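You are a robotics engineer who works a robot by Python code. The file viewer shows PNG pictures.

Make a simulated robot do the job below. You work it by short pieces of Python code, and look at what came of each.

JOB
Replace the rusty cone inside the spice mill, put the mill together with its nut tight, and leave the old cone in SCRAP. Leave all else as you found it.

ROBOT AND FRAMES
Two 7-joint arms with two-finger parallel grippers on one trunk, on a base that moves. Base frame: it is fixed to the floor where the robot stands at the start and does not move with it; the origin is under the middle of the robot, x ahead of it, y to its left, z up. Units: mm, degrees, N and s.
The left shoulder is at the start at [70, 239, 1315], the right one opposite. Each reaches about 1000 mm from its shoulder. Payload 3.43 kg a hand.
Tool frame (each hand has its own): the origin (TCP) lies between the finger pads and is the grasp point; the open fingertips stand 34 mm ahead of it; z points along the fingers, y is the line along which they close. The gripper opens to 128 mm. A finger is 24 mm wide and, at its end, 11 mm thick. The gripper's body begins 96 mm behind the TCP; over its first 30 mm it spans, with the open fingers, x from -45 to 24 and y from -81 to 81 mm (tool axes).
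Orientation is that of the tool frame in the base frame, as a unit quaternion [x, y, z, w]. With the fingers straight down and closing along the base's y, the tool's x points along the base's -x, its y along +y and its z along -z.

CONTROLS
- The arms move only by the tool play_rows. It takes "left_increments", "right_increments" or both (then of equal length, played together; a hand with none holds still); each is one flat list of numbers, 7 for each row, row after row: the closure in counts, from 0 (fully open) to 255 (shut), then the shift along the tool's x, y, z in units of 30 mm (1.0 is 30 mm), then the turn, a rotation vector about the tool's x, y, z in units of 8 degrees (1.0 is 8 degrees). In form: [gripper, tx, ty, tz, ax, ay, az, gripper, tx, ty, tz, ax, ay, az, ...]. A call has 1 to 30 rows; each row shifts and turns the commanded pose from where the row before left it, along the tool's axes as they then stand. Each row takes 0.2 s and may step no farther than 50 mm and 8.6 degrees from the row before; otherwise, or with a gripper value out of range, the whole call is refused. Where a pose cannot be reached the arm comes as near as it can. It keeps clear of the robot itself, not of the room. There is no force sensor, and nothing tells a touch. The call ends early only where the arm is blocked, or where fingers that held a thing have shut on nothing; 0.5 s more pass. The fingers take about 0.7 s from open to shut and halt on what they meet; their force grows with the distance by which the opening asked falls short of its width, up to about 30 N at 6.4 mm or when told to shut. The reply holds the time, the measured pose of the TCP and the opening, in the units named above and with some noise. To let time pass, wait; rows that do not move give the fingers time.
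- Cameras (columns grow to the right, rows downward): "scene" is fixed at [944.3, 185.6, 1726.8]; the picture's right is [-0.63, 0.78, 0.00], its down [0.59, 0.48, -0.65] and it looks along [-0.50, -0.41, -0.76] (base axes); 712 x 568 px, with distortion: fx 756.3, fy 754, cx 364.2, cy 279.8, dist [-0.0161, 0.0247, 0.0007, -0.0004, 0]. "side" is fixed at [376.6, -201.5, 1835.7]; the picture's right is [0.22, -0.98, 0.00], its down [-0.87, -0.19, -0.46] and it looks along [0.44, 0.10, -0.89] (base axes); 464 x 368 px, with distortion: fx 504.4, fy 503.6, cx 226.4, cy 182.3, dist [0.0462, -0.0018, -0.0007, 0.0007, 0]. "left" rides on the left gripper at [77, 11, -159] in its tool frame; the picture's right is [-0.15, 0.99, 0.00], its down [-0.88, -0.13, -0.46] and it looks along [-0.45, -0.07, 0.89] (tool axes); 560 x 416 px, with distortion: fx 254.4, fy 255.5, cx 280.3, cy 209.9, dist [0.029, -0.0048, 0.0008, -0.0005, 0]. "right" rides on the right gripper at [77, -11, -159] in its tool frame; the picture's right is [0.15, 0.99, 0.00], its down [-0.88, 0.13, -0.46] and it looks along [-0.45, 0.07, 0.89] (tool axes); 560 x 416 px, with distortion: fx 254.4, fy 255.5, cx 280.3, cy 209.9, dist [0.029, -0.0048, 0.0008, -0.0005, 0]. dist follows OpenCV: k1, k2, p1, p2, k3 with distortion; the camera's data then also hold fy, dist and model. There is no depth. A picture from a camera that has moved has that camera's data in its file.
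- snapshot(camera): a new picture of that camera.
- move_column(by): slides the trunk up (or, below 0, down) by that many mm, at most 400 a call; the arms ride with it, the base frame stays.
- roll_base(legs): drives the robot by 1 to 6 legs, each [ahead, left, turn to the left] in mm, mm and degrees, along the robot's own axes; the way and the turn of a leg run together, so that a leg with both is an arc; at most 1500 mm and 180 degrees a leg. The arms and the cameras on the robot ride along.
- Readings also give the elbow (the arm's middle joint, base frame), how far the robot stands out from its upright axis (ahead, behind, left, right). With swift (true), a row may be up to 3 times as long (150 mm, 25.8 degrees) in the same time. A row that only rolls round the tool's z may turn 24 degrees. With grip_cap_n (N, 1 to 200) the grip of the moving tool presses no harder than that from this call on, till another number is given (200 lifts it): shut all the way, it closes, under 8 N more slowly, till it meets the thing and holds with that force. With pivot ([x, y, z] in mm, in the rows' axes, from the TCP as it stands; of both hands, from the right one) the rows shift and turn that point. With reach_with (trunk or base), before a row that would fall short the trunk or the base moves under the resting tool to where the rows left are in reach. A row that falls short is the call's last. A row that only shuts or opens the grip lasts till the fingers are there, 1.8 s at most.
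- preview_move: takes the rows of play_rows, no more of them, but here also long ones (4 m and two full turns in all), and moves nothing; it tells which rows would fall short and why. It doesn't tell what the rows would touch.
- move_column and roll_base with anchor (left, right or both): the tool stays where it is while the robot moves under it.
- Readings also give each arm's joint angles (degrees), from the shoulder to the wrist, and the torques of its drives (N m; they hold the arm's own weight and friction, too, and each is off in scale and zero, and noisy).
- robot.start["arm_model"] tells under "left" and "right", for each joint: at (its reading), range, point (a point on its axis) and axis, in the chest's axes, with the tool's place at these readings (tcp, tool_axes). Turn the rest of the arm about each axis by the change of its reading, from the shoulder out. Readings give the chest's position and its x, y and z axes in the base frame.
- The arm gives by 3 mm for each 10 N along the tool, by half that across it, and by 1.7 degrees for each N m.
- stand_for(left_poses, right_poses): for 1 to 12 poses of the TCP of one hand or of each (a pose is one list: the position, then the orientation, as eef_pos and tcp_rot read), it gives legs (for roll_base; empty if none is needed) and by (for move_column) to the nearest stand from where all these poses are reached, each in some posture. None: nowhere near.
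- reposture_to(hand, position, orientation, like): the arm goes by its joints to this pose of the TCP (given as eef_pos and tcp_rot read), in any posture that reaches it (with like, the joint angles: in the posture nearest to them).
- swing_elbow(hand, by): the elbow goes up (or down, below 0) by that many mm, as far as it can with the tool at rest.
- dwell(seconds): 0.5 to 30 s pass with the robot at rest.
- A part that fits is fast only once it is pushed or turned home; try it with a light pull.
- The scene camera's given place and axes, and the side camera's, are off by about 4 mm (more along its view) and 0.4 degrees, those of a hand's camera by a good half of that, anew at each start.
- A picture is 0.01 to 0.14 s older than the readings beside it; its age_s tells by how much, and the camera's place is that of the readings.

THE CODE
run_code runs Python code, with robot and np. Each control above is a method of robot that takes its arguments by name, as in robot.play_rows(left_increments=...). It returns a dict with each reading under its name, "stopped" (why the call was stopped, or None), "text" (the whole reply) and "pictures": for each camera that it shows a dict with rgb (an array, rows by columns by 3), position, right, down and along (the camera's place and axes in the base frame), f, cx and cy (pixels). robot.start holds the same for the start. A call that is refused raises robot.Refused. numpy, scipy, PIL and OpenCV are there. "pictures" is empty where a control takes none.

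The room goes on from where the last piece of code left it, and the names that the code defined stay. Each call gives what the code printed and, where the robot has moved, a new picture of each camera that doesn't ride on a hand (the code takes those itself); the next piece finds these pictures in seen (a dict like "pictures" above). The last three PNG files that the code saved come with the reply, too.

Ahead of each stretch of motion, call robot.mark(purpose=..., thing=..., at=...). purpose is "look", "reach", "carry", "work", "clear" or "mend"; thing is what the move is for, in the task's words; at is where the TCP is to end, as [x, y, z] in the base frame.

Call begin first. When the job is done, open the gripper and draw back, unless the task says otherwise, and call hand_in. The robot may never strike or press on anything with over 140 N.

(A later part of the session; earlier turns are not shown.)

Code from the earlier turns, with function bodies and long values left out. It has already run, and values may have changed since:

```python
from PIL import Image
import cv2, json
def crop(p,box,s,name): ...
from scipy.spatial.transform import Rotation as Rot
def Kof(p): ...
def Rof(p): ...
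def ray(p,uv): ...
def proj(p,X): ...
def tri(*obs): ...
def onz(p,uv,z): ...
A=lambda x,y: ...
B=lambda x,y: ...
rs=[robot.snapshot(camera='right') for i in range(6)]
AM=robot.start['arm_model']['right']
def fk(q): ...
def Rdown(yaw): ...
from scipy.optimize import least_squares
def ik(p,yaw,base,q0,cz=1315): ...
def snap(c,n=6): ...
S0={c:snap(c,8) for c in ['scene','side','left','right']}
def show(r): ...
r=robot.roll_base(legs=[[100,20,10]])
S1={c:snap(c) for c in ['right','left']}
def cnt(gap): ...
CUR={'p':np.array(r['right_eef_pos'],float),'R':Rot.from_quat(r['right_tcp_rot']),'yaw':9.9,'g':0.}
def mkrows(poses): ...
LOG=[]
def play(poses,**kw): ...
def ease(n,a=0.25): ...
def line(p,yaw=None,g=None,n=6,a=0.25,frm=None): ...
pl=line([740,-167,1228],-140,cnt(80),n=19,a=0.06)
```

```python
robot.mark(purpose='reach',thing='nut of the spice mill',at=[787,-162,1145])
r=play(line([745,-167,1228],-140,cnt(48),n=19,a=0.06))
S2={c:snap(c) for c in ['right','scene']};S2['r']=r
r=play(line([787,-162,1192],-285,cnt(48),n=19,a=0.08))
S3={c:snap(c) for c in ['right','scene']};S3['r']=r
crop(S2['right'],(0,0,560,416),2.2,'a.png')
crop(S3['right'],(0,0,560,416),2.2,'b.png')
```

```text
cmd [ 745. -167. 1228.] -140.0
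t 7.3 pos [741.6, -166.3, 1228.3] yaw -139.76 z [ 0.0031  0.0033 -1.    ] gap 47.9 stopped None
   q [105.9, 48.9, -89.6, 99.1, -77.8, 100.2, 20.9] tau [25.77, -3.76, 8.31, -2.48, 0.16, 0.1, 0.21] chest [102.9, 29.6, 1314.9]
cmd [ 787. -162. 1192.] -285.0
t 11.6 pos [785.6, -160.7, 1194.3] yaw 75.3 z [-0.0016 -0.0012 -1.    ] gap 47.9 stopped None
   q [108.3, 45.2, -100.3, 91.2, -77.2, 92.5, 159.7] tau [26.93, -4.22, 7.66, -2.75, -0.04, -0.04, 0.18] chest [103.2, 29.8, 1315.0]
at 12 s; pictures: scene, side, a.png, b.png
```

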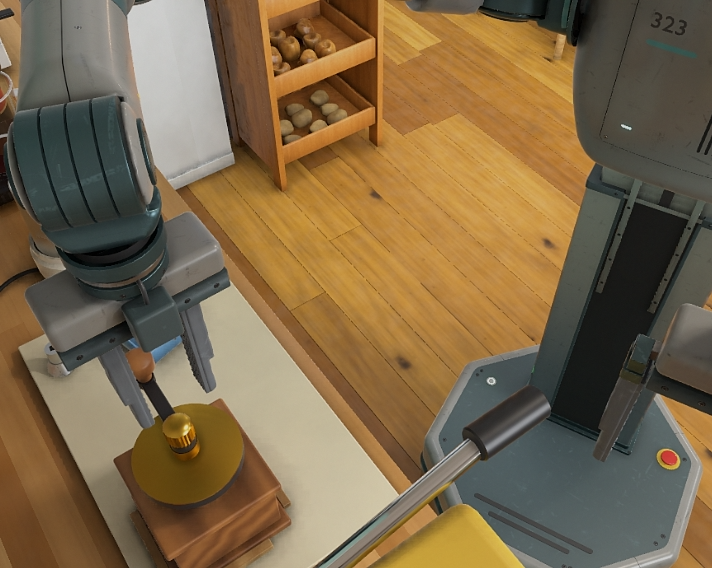

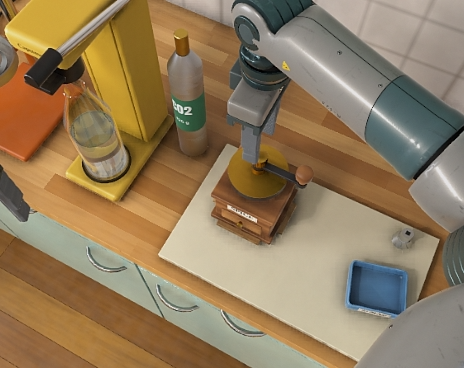

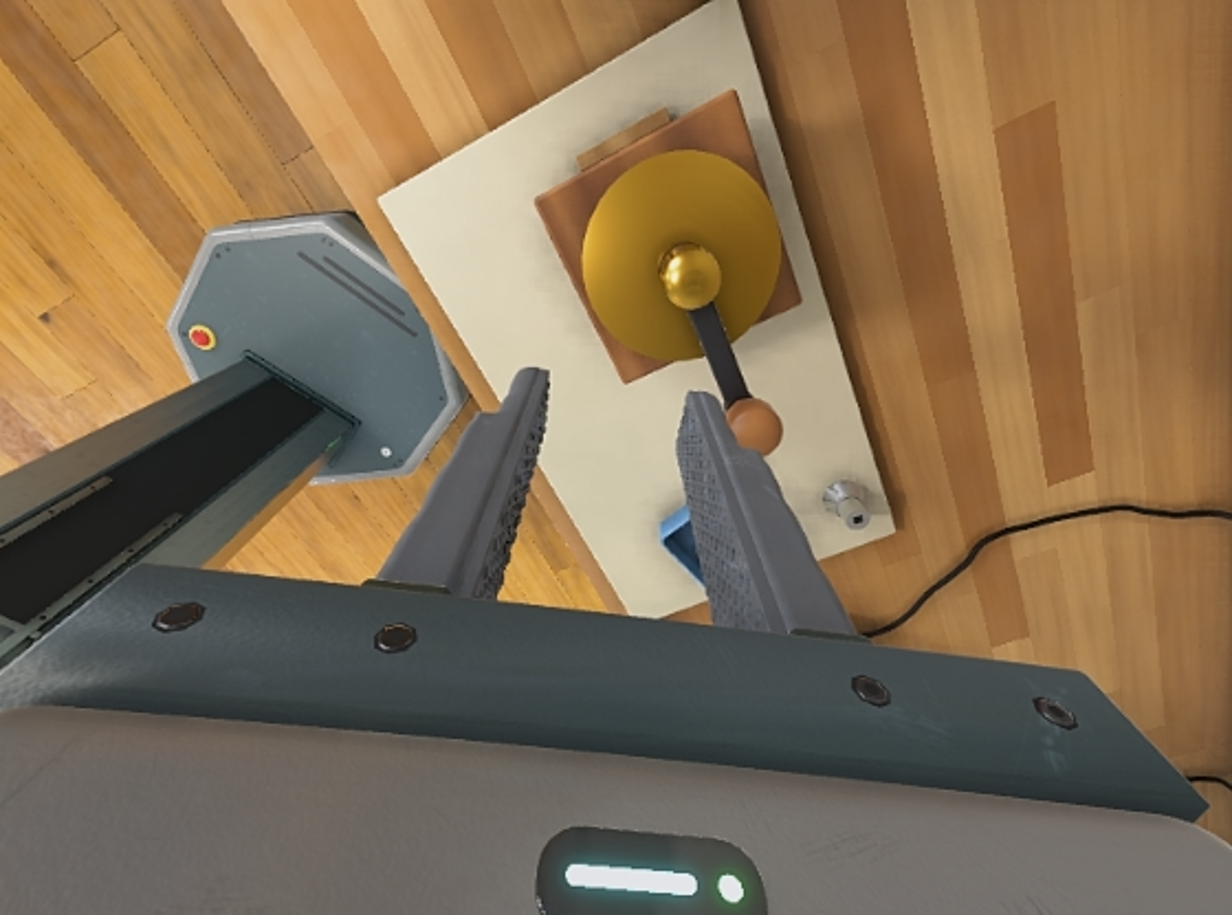

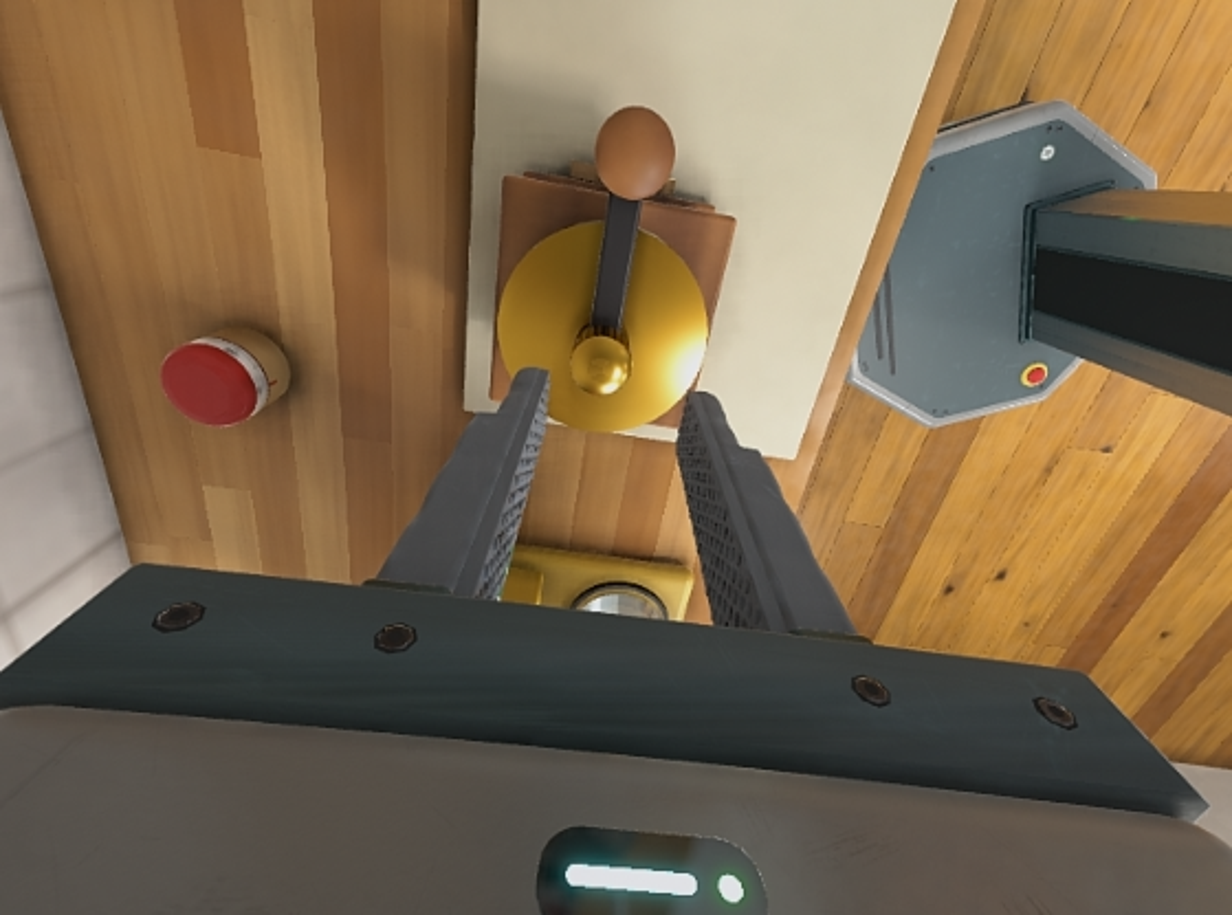

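```python
for nm,p,rr in [('0',S0['right'],robot.start),('1',S1['right'],{'right_eef_pos':[575.2,-184.0,1252.7],'right_tcp_rot':[-0.086,0.996,0.001,-0.001]}),('2',S2['right'],S2['r']),('3',S3['right'],S3['r'])]:
    Rt=Rot.from_quat(rr['right_tcp_rot'])
    print(nm,rr['right_tcp_rot'],Rt.inv().apply(p['position']-rr['right_eef_pos']).round(2),(Rof(p)@Rt.as_matrix()).round(4).tolist())
def grid(p,box,s,name=None,step=10,pts=None):
    from PIL import ImageDraw
    im=Image.fromarray(p['rgb']).crop(box);im=im.resize((int(im.width*s),int(im.height*s)),Image.BICUBIC);d=ImageDraw.Draw(im)
    for x in range(-(-box[0]//step)*step,box[2],step):
        X=(x-box[0]+.5)*s;d.line([X,0,X,8],fill='red');d.text((X+2,8),str(x),fill='red')
    for y in range(-(-box[1]//step)*step,box[3],step):
        Y=(y-box[1]+.5)*s;d.line([0,Y,8,Y],fill='red');d.text((10,Y-5),str(y),fill='red')
    if pts is not None:
        for u,v in pts:
            X=(u-box[0]+.5)*s;Y=(v-box[1]+.5)*s;d.ellipse([X-1.5,Y-1.5,X+1.5,Y+1.5],fill=(0,255,255))
    if name: im.save(name)
    return im
def circ(c,rad,n=48):
    a=np.linspace(0,2*np.pi,n,endpoint=False);return np.array(c)+rad*np.c_[np.cos(a),np.sin(a),0*a]
M=np.vstack([circ([787.5,-163,1075],47),circ([787.5,-163,1128],13,24)])
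grid(S2['right'],(230,30,380,215),6,'a.png',pts=proj(S2['right'],M))
grid(S3['right'],(200,40,350,215),6,'b.png',pts=proj(S3['right'],M))
grid(S3['scene'],(100,340,270,520),6,'c.png',pts=proj(S3['scene'],M))
```

```text
0 [0.0, 1.0, -0.001, -0.001] [  74.92  -13.32 -158.52] [[0.1463, 0.9893, -0.0018], [-0.8798, 0.1293, -0.4576], [-0.4525, 0.0686, 0.8892]]
1 [-0.086, 0.996, 0.001, -0.001] [  77.49  -13.43 -158.69] [[0.1466, 0.9892, 0.0004], [-0.8807, 0.1307, -0.4553], [-0.4505, 0.0663, 0.8903]]
2 [0.939, 0.344, 0.002, -0.001] [  76.99  -10.33 -159.75] [[0.1481, 0.9889, -0.0021], [-0.8797, 0.1308, -0.4571], [-0.4518, 0.0695, 0.8895]]
3 [-0.611, 0.792, 0.0, -0.001] [  77.04  -10.55 -159.69] [[0.1453, 0.9894, -0.0019], [-0.8802, 0.1283, -0.4569], [-0.4519, 0.0681, 0.8895]]
at 12 s; pictures: a.png, b.png, c.png
```

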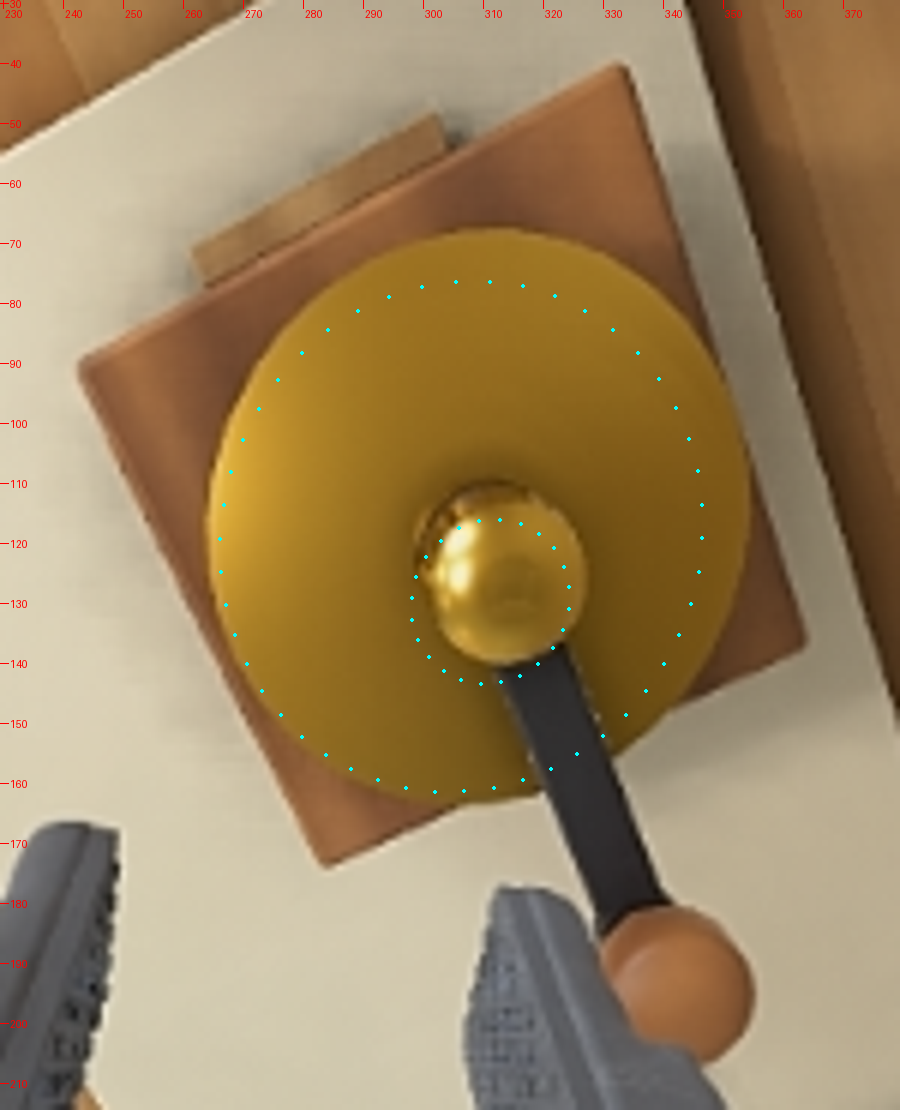

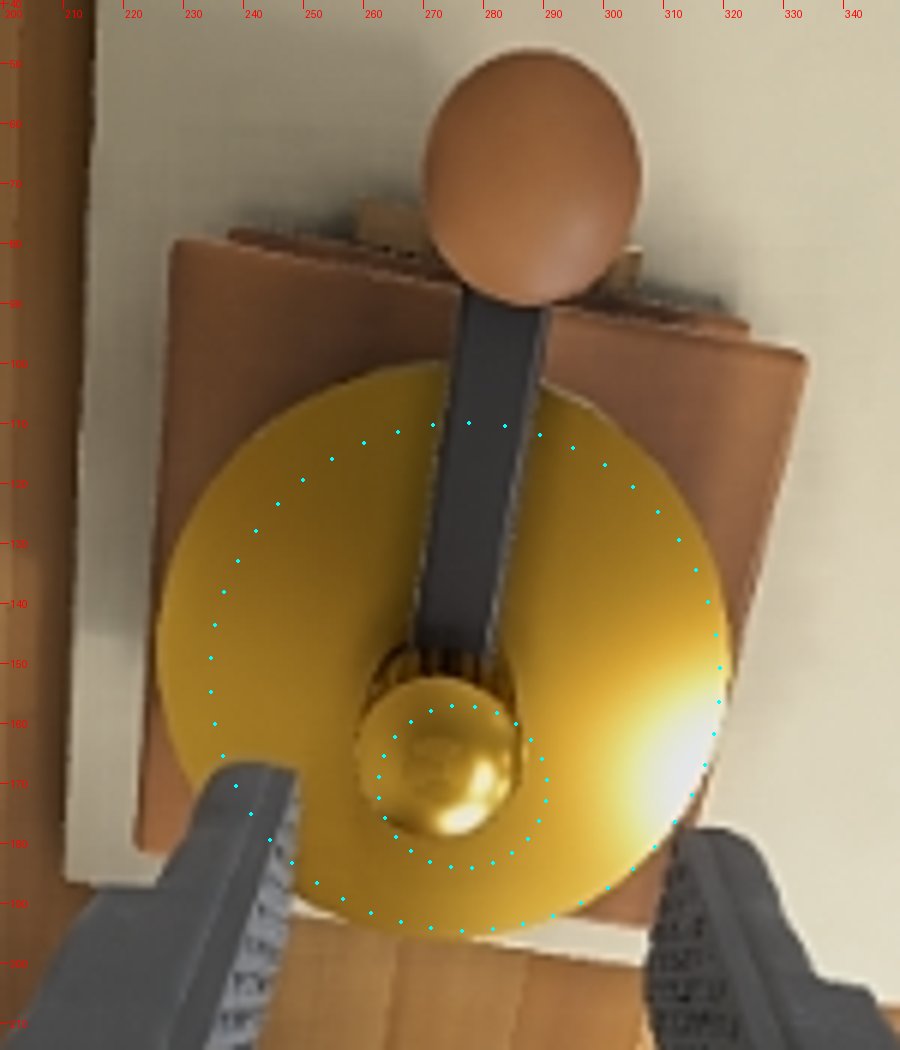

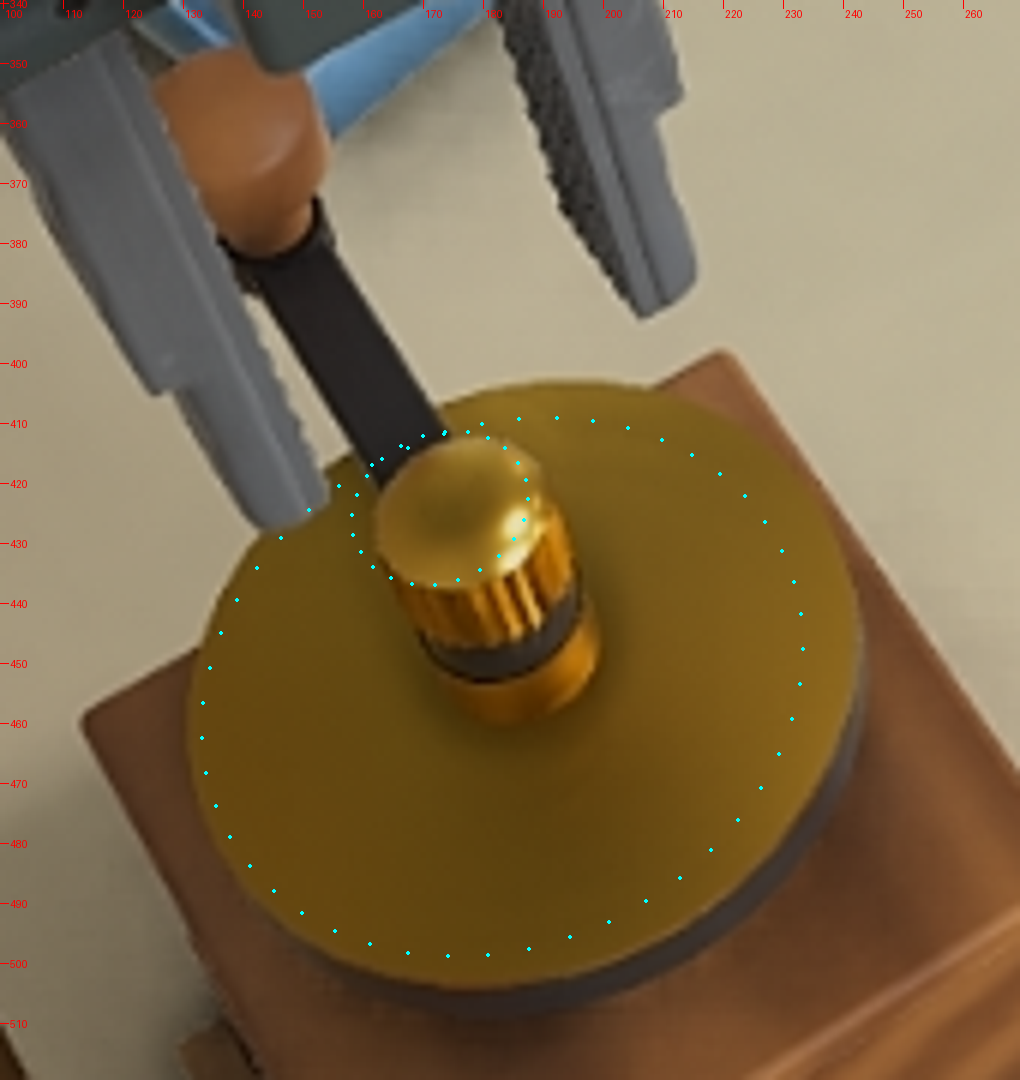

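```python
Rm0=np.array([[0.1466,0.9892,0.0],[-0.8802,0.1304,-0.4563],[-0.4514,0.0669,0.8898]])
U,_,Vt=np.linalg.svd(Rm0);Rm0=U@Vt;tm0=np.array([77,-11,-159.])
def tcp_of(p):
    U,_,Vt=np.linalg.svd(Rof(p));Rc=U@Vt
    Rt=Rc.T@Rm0;return p['position']-Rt@tm0,Rt
def toolcam(p,d=np.zeros(6)):
    q=dict(p);Rr=Rot.from_rotvec(np.radians(d[3:])).as_matrix()@Rm0
    q.update(position=tm0+d[:3],right=Rr[0],down=Rr[1],along=Rr[2]);return q
def fing(gap):
    P=[]
    for s in (-1,1):
        for x in (-12,12):
            P+=[[x,s*gap/2,z] for z in range(-30,35,4)]
        P+=[[x,s*gap/2,34] for x in range(-12,13,4)]
        P+=[[12,s*(gap/2+11),z] for z in range(14,35,4)]
    return np.array(P,float)
grid(S1['right'],(150,140,410,260),5,'a.png',pts=proj(toolcam(S1['right']),fing(127.9)))
grid(S2['right'],(200,150,360,270),8,'b.png',pts=proj(toolcam(S2['right']),fing(47.9)))
for S in (S0,S1,S2,S3):
    t,Rt=tcp_of(S['right']);print(t.round(1),Rt[:,2].round(4),np.degrees(np.arctan2(-Rt[0,1],Rt[1,1])).round(2))
grid(S3['scene'],(90,320,240,470),7,'c.png',pts=proj(S3['scene'],fing(47.9)@Rt.T+t))
```

```text
[ 435.3 -293.4 1252.3] [-8.e-04 -0.e+00 -1.e+00] -0.02
[ 575.  -186.6 1252.3] [-0.0031  0.0011 -1.    ] 9.87
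[ 742.3 -167.2 1229.1] [ 0.0041  0.0012 -1.    ] -139.67
[ 785.  -160.5 1195. ] [-3.4e-03 -3.0e-04 -1.0e+00] 75.22
at 12 s; pictures: a.png, b.png, c.png
```

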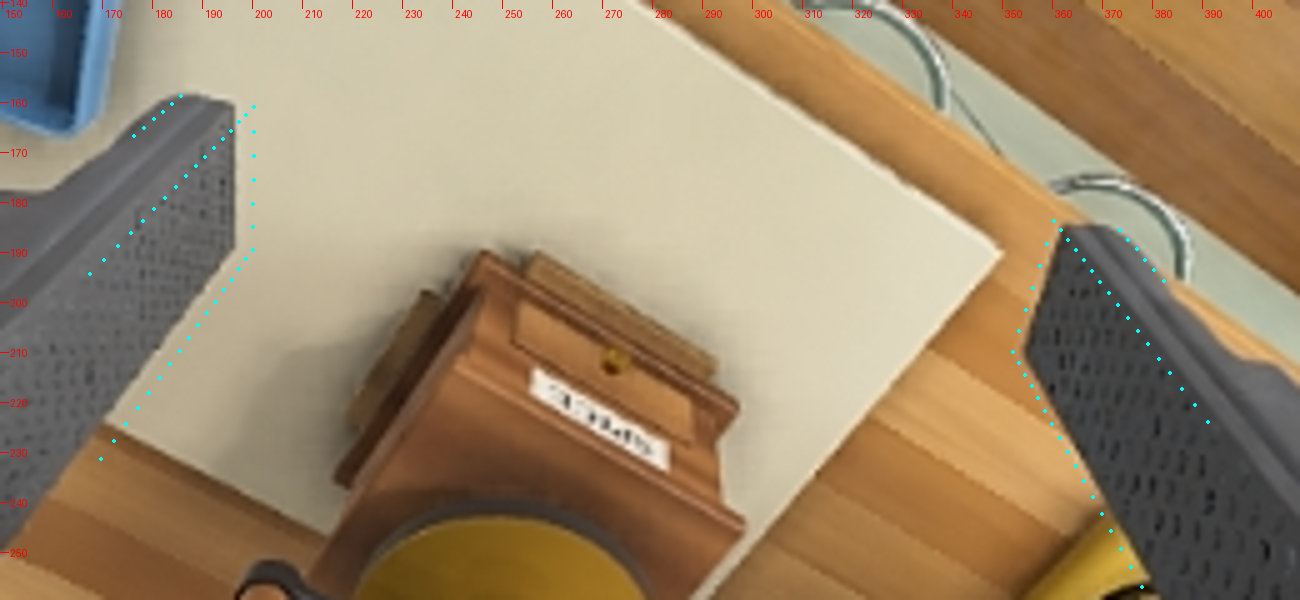

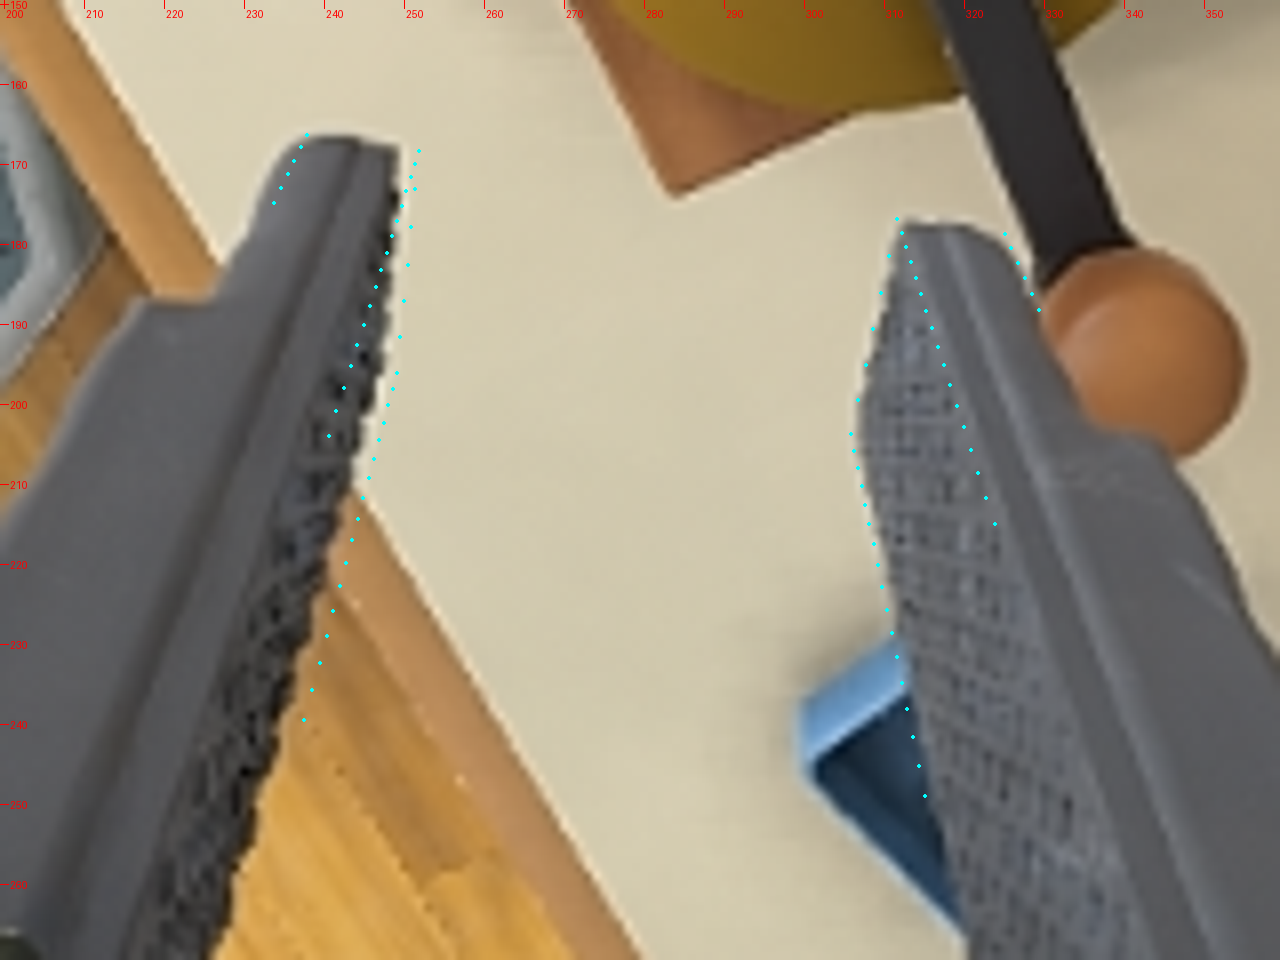

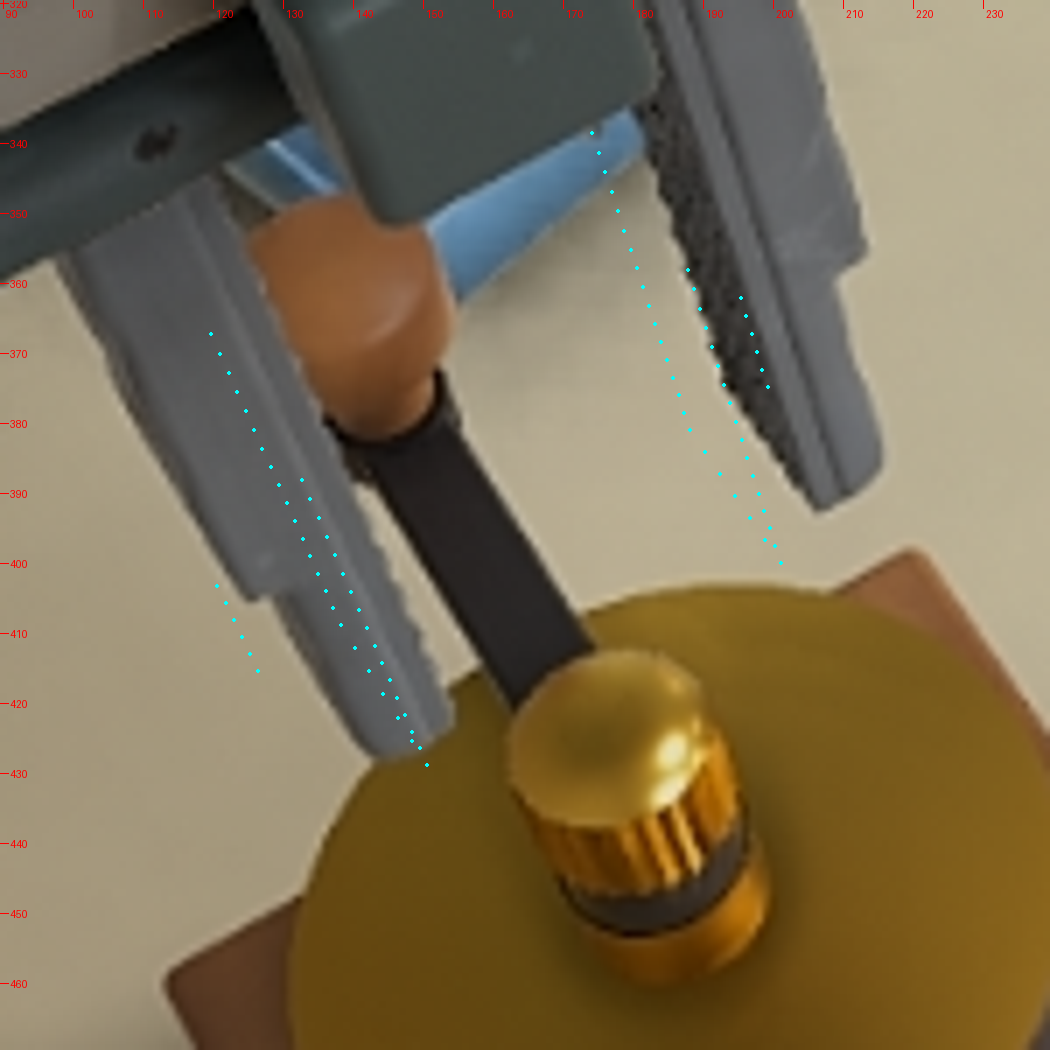

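```python
views={'sc':S0['scene'],'sd':S0['side'],'r0':S0['right'],'r1':S1['right'],'r2':S2['right'],'r3':S3['right']}
def sample(img,uv):
    uv=np.asarray(uv,np.float32);return cv2.remap(img,uv[...,0],uv[...,1],cv2.INTER_CUBIC)
def edges(p,P,T,k=3,thr=6,chroma=False):
    img=p['f32']
    if chroma:
        s=img.sum(2,keepdims=True)+10;img=(img/s*600).astype(np.float32)
    uv=proj(p,P);t=proj(p,P+T*0.1)-uv;t/=np.linalg.norm(t,axis=1)[:,None];n=np.c_[t[:,1],-t[:,0]]
    s=np.arange(-k-1,k+1.01,.1);pr=0
    for o in (-1,0,1): pr=pr+sample(img,uv[:,None]+o*t[:,None]+s[None,:,None]*n[:,None])/3
    g=np.linalg.norm(pr[:,10:]-pr[:,:-10],axis=2);sm=s[5:-5];out=[]
    for i in range(len(uv)):
        j=5+g[i,5:-5].argmax()
        if g[i,j]<thr or j in(5,g.shape[1]-6):continue
        w=np.clip(g[i]-0.5*g[i,j],0,None)*(abs(sm-sm[j])<1.3)
        out.append(uv[i]+n[i]*(w@sm/w.sum()))
    return np.array(out)
def back(p,uv,z):
    n=cv2.undistortPoints(np.array(uv,float).reshape(-1,1,2),Kof(p),np.array(p['dist'])).reshape(-1,2)
    d=np.c_[n,np.ones(len(n))]@Rof(p);o=np.array(p['position']);return o+d*((z-o[2])/d[:,2])[:,None]
def fitcirc(p,c,rad,ks=(6,3,2),ang=None,fixr=False,n=120,**kw):
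    c=np.array(c,float)
    a=np.linspace(0,2*np.pi,n,endpoint=False) if ang is None else np.radians(ang)
    for k in ks:
        E=edges(p,c+rad*np.c_[np.cos(a),np.sin(a),0*a],np.c_[-np.sin(a),np.cos(a),0*a],k,**kw);X=back(p,E,c[2])
        f=lambda x:np.linalg.norm(X[:,:2]-x[:2],axis=1)-(rad if fixr else x[2])
        s=least_squares(f,[c[0],c[1],rad],loss='soft_l1',f_scale=.5);s=least_squares(f,s.x,loss='cauchy',f_scale=.25)
        c[:2]=s.x[:2];rad=rad if fixr else s.x[2]
    ok=abs(s.fun)<.6;return c,rad,E[ok],s.fun[ok].std()
LID={}
for k,c in [('sc',[784,-161,1075]),('sd',[791,-164,1075]),('r2',[792,-161,1075]),('r3',[791,-168,1075])]:
    c,rad,E,sd_=fitcirc(views[k],c,52,chroma=True);LID[k]=E;print(k,c.round(2),round(rad,2),len(E),round(sd_,2))
LM={'mNL':[649,-11,940],'mFL':[913,-83,940],'mFR':[793,-517,940],'mNR':[527,-443,940],'cone':[774,-446,982]}
def montage(items,half=12,s=10,cols=5,name='a.png'):
    from PIL import ImageDraw
    W=2*half*s;out=Image.new('RGB',(W*cols,W*(-(-len(items)//cols))))
    for i,(lab,p,uv) in enumerate(items):
        u,v=np.round(uv).astype(int);im=grid(p,(u-half,v-half,u+half,v+half),s,step=5,pts=[uv]);ImageDraw.Draw(im).text((30,W-14),f'{lab} {uv[0]:.1f},{uv[1]:.1f}',fill='blue');out.paste(im,(i%cols*W,i//cols*W))
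    out.save(name)
views['sd']=S0['side'];views['sd3']=snap('side')
items=[]
for k in ['sc','sd','r1','r2','r3']:
    for l,X in LM.items():
        uv=proj(views[k],X)[0];h,w=views[k]['rgb'].shape[:2]
        if 3<uv[0]<w-3 and 3<uv[1]<h-3: items.append((k+' '+l,views[k],uv))
montage(items);print([(i[0],i[2].round(1)) for i in items])
```

```text
sc [ 784.9  -160.46 1075.  ] 53.29 79 0.23
sd [ 791.65 -164.88 1075.  ] 54.29 55 0.26
r2 [ 792.15 -162.76 1075.  ] 52.73 70 0.25
r3 [ 790.99 -167.55 1075.  ] 53.02 62 0.32
[('sc mNL', array([395.1, 501.1])), ('sc mFR', array([ 11.5, 346.6])), ('sc mNR', array([205.2, 254.3])), ('sc cone', array([ 47.1, 346.7])), ('sd mNL', array([158. , 254.8])), ('sd mFL', array([226.6, 143.4])), ('sd mFR', array([439.5, 239.4])), ('sd cone', array([407.1, 232.7])), ('r1 mNL', array([351.1, 193.2])), ('r1 mFL', array([276.6, 280.6])), ('r1 mFR', array([ 82.7, 182.7])), ('r1 mNR', array([130.7,  41.7])), ('r1 cone', array([109.1, 193.3])), ('r2 mNL', array([170.8,  93.8])), ('r2 mFR', array([407.4, 243.4])), ('r2 mNR', array([288.4, 286.4])), ('r2 cone', array([389.6, 237.9])), ('r3 mNL', array([362.7, 209.4])), ('r3 mFL', array([211.6, 187.9]))]
at 12 s; pictures: a.png
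```

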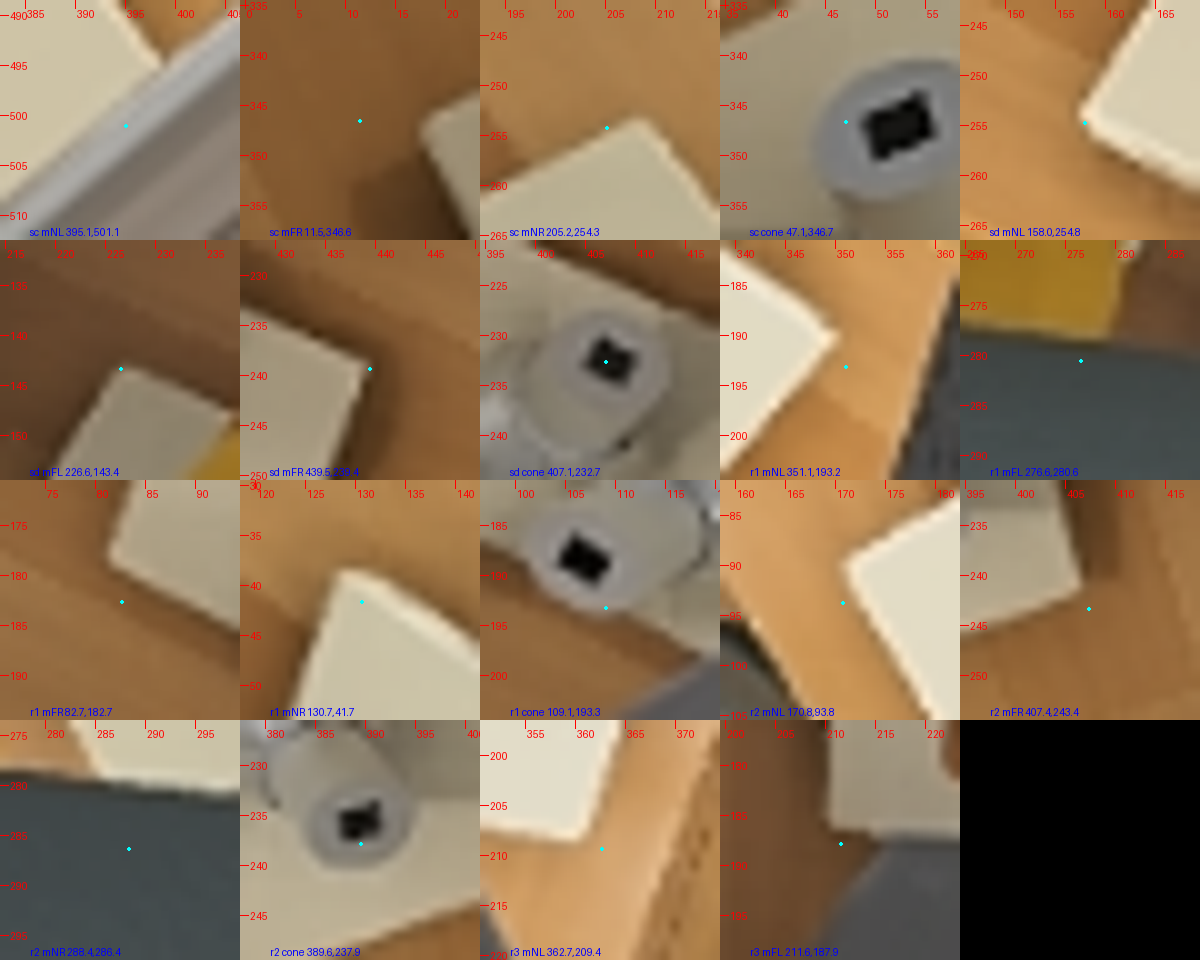

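```python
OBS=[('sc','mFR',17.4,346.8),('sc','mNR',208.6,253.1),('sc','cone',52.3,347.1),('sd','mNL',157.4,253.9),('sd','mFL',226.6,143.0),('sd','mFR',439.4,238.9),('sd','cone',407.6,232.6),
('r1','mNL',350.4,190.5),('r1','mFR',81.1,178.5),('r1','mNR',128.3,38.6),('r1','cone',106.9,188.5),('r2','mNL',170.8,89.9),('r2','mFR',406.8,241.5),('r2','cone',389.5,235.7),('r3','mNL',360.8,208.8),('r3','mFL',210.4,186.3),
('r2','bNL',242.3,90.5),('r2','bFL',333.7,39.8),('r2','bFR',364.0,136.7),('r2','bNR',283.8,174.3),('r3','bFR',228.3,79.3),('r3','bNR',334.2,98.7),('r3','bFL',222.3,181.2),('sc','bFR',112.8,459.2),('sc','bNR',220.2,397.5),('sc','bNL',280.3,485.6),('r1','bNL',298.5,244.5),('sd','bNL',210.5,194.2)]
LM.update(bNL=[745,-87,1035],bNR=[711,-205,1035],bFR=[831,-232,1035],bFL=[864,-120,1035])
FOBS=[(127.9,12,-1,196.5,160.1),(127.9,-12,-1,196.7,189.1),(127.9,12,1,361.5,184.7),(127.9,-12,1,354.3,210.3),(47.9,12,-1,249.5,167.75),(47.9,12,1,312.25,177.25)]
SFOBS=[('r3',47.9,-12,1,206.4,392.9),('r3',47.9,-12,-1,154.8,423.1)]
def adj(p,d):
    q=dict(p);U,_,Vt=np.linalg.svd(Rof(p));Rr=Rot.from_rotvec(np.radians(d[3:])).as_matrix()@U@Vt
    q.update(position=p['position']+d[:3],right=Rr[0],down=Rr[1],along=Rr[2]);return q
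def tcp_adj(p,dv):
    t,Rt=tcp_of(p);return t+dv[:3],Rot.from_rotvec(np.radians(dv[3:])).as_matrix()@Rt
def handcam(p,dm,dv=np.zeros(6)):
    t,Rt=tcp_adj(p,dv);q=toolcam(p,dm);Rr=Rof(q)@Rt.T
    q.update(position=t+Rt@q['position'],right=Rr[0],down=Rr[1],along=Rr[2]);return q
def BA(sv=(0.6,0.08)):
    hv=sorted({o[0] for o in OBS if o[0][0]=='r'}|{k for k in LID if k[0]=='r'});names=list(LM)
    def un(x):
        D={'sc':x[0:6],'sd':x[6:12],'m':x[12:18],'lid':x[18:22],'fg':x[22:25]};i=25
        for k in hv: D[k]=x[i:i+6];i+=6
        for k in names: D[k]=x[i:i+3];i+=3
        C={k:adj(views[k],D[k]) for k in('sc','sd')};C.update({k:handcam(views[k],D['m'],D[k]) for k in hv});return D,C
    def f(x,pr=False):
        D,C=un(x);R=[]
        for k,l,u,v in OBS:
            e=proj(C[k],D[l])[0]-[u,v];R+=list(e/.4)
            if pr and abs(e).max()>.7:print(k,l,e.round(1))
        for k,E in LID.items():
            X=back(C[k],E,D['lid'][2]);R+=list((np.linalg.norm(X[:,:2]-D['lid'][:2],axis=1)-D['lid'][3])/(1.0 if k!='sd' else 3))
        tc=toolcam(views['r1'],D['m']);fp=lambda g,xx,s:np.array([xx+np.sign(xx)*D['fg'][0],s*(g/2+D['fg'][1]),34+D['fg'][2]])
        for g,xx,s,u,v in FOBS:
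            e=proj(tc,fp(g,xx,s))[0]-[u,v];R+=list(e/.3)
            if pr:print('f',e.round(1),end=' ')
        for k,g,xx,s,u,v in SFOBS:
            t,Rt=tcp_adj(views[k],D[k]);e=proj(C['sc'],t+Rt@fp(g,xx,s))[0]-[u,v];R+=list(e/.4)
            if pr:print('sf',e.round(1),end=' ')
        for k in('sc','sd'):R+=list(D[k]/[4,4,5,.4,.4,.4])
        R+=list(D['m']/[2,2,2.5,.25,.25,.25]);R+=list(D['fg']/.4)
        for k in hv:R+=list(D[k]/([sv[0]]*3+[sv[1]]*3))
        for pre in 'mb':
            z=np.array([D[pre+c][2] for c in('NL','NR','FL','FR')]);R+=list((z-z.mean())/.2)
        return np.array(R)
    x0=np.r_[np.zeros(18),791,-164,1075,53,0,0,0,np.zeros(6*len(hv)),np.ravel([LM[k] for k in names])]
    s=least_squares(f,x0,loss='soft_l1',f_scale=1.5);f(s.x,True);D,C=un(s.x);print('\ncost',s.cost)
    for k,v in D.items():print(k,v.round(2))
    sg=np.sqrt(np.diag(np.linalg.inv(s.jac.T@s.jac)));print('sig m',sg[12:18].round(2),'lid',sg[18:22].round(2))
    print('box centre',np.mean([D['b'+c] for c in('NL','NR','FL','FR')],0).round(2))
    return D,C
D,C=BA()
```

```text
f [0.1 0.1] f [-0.1 -0.3] f [ 0.4 -0.3] f [-0.8  0.2] f [0.  0.3] f [ 0.1 -0. ] sf [0.  0.2] sf [ 0.1 -0.2] 
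cost 30.62389650526377
sc [ 0.14 -0.13 -1.62  0.45  0.35 -0.34]
sd [-2.02 -0.19  0.69  0.24  0.    0.07]
m [-1.48  0.33  4.26  0.06 -0.17  0.19]
lid [ 790.91 -165.4  1065.12   53.82]
fg [-0.28  0.67 -0.08]
r1 [ 0.2   0.88  0.54  0.03 -0.05  0.03]
r2 [-0.48  0.02  0.21  0.02  0.01 -0.  ]
r3 [ 0.28 -0.91 -0.96 -0.04  0.02  0.01]
mNL [648.67  -7.72 926.34]
mFL [915.96 -81.79 926.34]
mFR [ 794.95 -522.52  926.32]
mNR [ 527.48 -448.65  926.37]
cone [ 775.98 -452.52  966.76]
bNL [ 747.64  -89.43 1021.04]
bNR [ 714.39 -209.11 1021.1 ]
bFR [ 834.18 -241.75 1021.07]
bFL [ 867.21 -122.1  1021.08]
sig m [0.55 0.36 0.77 0.13 0.09 0.1 ] lid [0.5  0.53 1.12 0.21]
box centre [ 790.85 -165.6  1021.07]
at 12 s; pictures: none, as the robot has not moved
```

```python
AX=np.array([790.9,-165.5])
def rings(L,ax=None,n=36):
    ax=AX if ax is None else ax
    return np.vstack([circ([ax[0],ax[1],z],r_,n) for z,r_ in L])
M=rings([(1066,12),(1086,12.5),(1094,13),(1112,13)])
grid(C['sc'],(150,400,210,470),16,'a.png',pts=proj(C['sc'],M),step=5)
grid(C['r3'],(245,135,300,190),18,'b.png',pts=proj(C['r3'],M),step=5)
grid(C['sd'],(242,142,282,182),22,'c.png',pts=proj(C['sd'],M),step=5)
```

```text
at 12 s; pictures: a.png, b.png, c.png
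```

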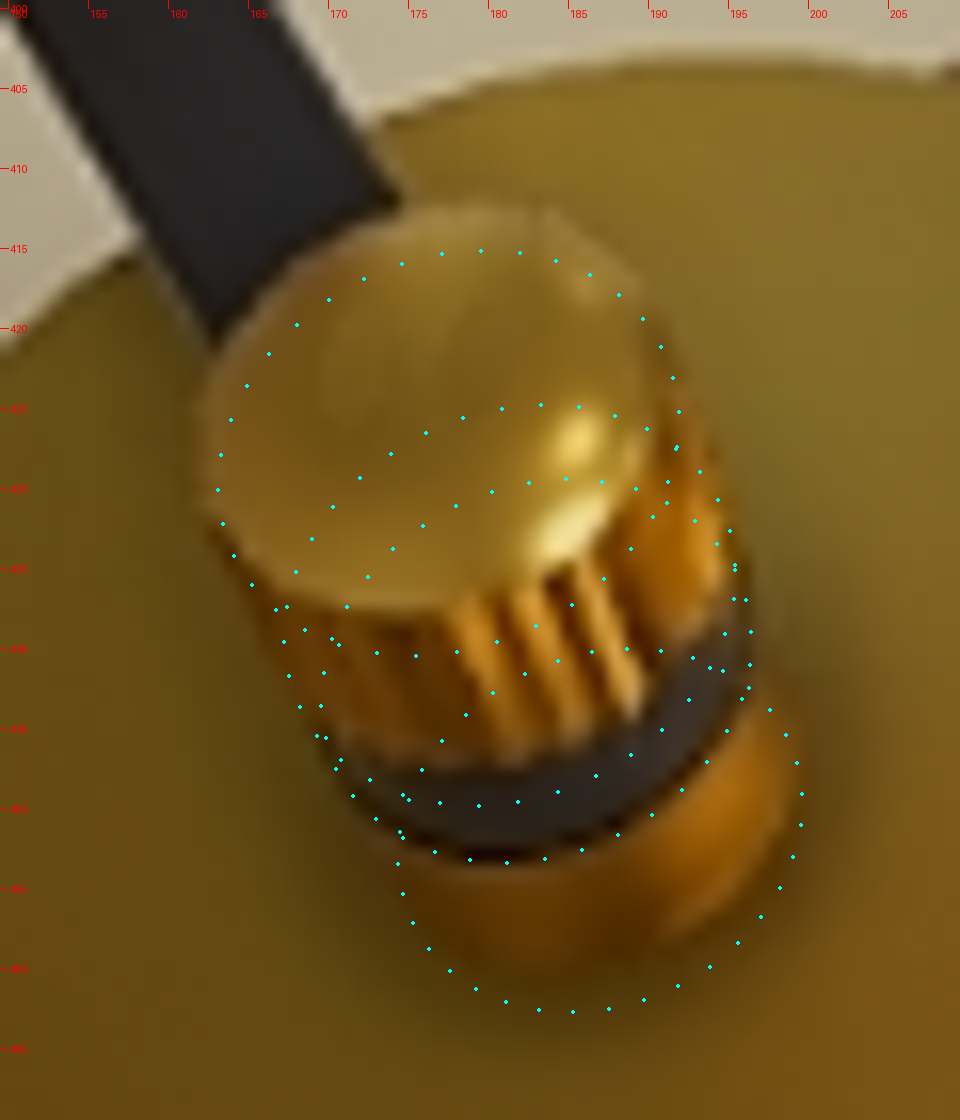

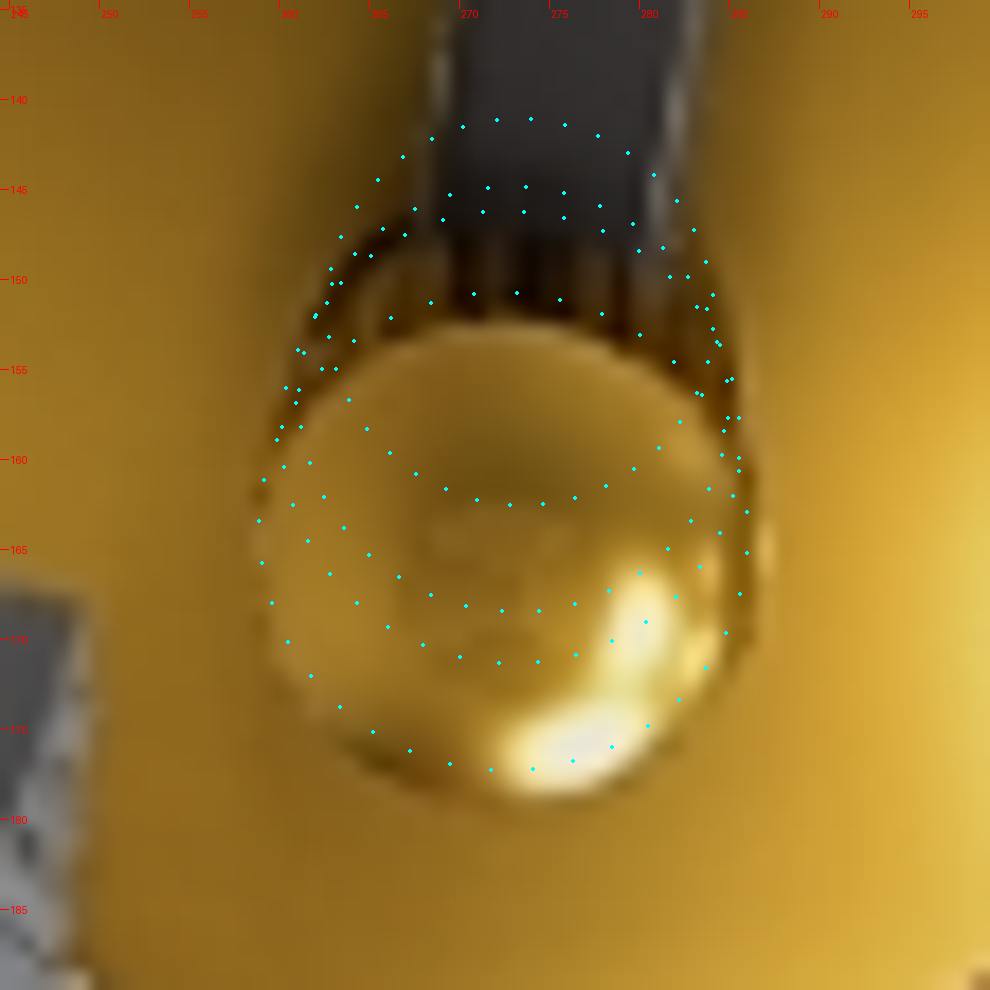

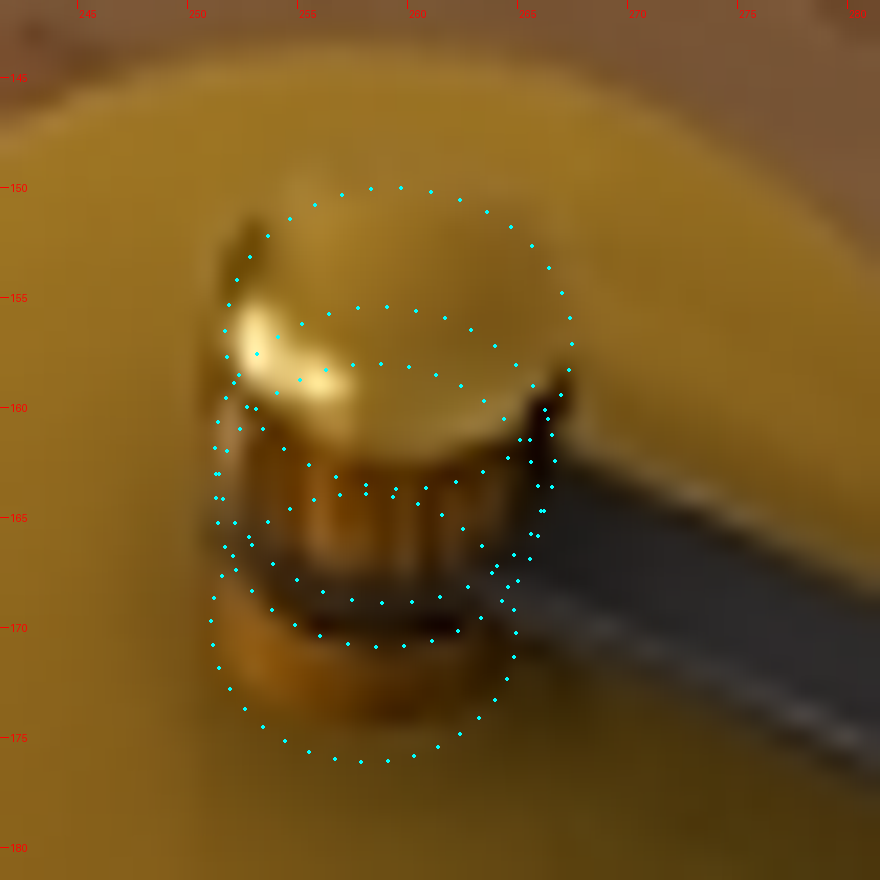

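```python
HS={}
def look(tag,r=None,n=5):
    r=LOG[-1][1] if r is None else r
    p=snap('right',n);s=adj(snap('scene',n),D['sc']);t,Rt=tcp_of(p)
    print(tag,'camTCP',t.round(1),'err',(t-CUR['p']).round(1),'read err',(np.array(r['right_eef_pos'])-CUR['p']).round(1),'tilt',Rt[:2,2].round(4),'yaw',np.degrees(np.arctan2(-Rt[0,1],Rt[1,1])).round(2))
    HS[tag]=dict(raw=p,h=handcam(p,D['m']),s=s,t=t,R=Rt,r=r,cur=dict(CUR));return HS[tag]
def duo(H,name='a.png',hb=(200,110,360,260),sb=None,pts=None):
    if sb is None:
        u,v=proj(H['s'],H['t']-[0,0,40])[0].astype(int);sb=(u-75,v-75,u+75,v+75)
    a=grid(H['h'],hb,750/(hb[3]-hb[1]),pts=None if pts is None else proj(H['h'],pts));b=grid(H['s'],sb,750/(sb[3]-sb[1]),pts=None if pts is None else proj(H['s'],pts))
    o=Image.new('RGB',(a.width+b.width,750));o.paste(a,(0,0));o.paste(b,(a.width,0));o.save(name)
CUR['p']=np.array([785.6,-161.3,1193.8])
r=play(line([790.9,-165.5,1136],g=cnt(42),n=6,a=.35))
H=look('n0');duo(H,pts=rings([(1116.5,13),(1065.1,53.8)]))
c,rad,E,e=fitcirc(H['h'],[*AX,1065.1],53.8,ks=(4,2),chroma=True);print(c,rad,len(E),e,'rel',c-H['t'])
```

```text
cmd [ 790.9 -165.5 1136. ] -285.0
t 13.1 pos [791.0, -164.5, 1136.4] yaw 75.3 z [-4.4e-03 -9.0e-04 -1.0e+00] gap 41.6 stopped None
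   q [104.4, 45.8, -103.2, 92.0, -80.1, 87.0, 159.4] tau [27.03, -2.98, 7.83, -2.96, 0.0, -0.05, 0.11] chest [103.2, 29.7, 1314.8]
n0 camTCP [ 792.2 -165.4 1135.3] err [ 1.3  0.1 -0.7] read err [0.1 1.  0.4] tilt [-0.0054 -0.0014] yaw 75.24
[ 792.72320927 -165.2378259  1065.1       ] 53.805878703774084 59 0.2723493004707525 rel [  0.49928467   0.11849429 -70.24826972]
at 13 s; pictures: scene, side, a.png
```

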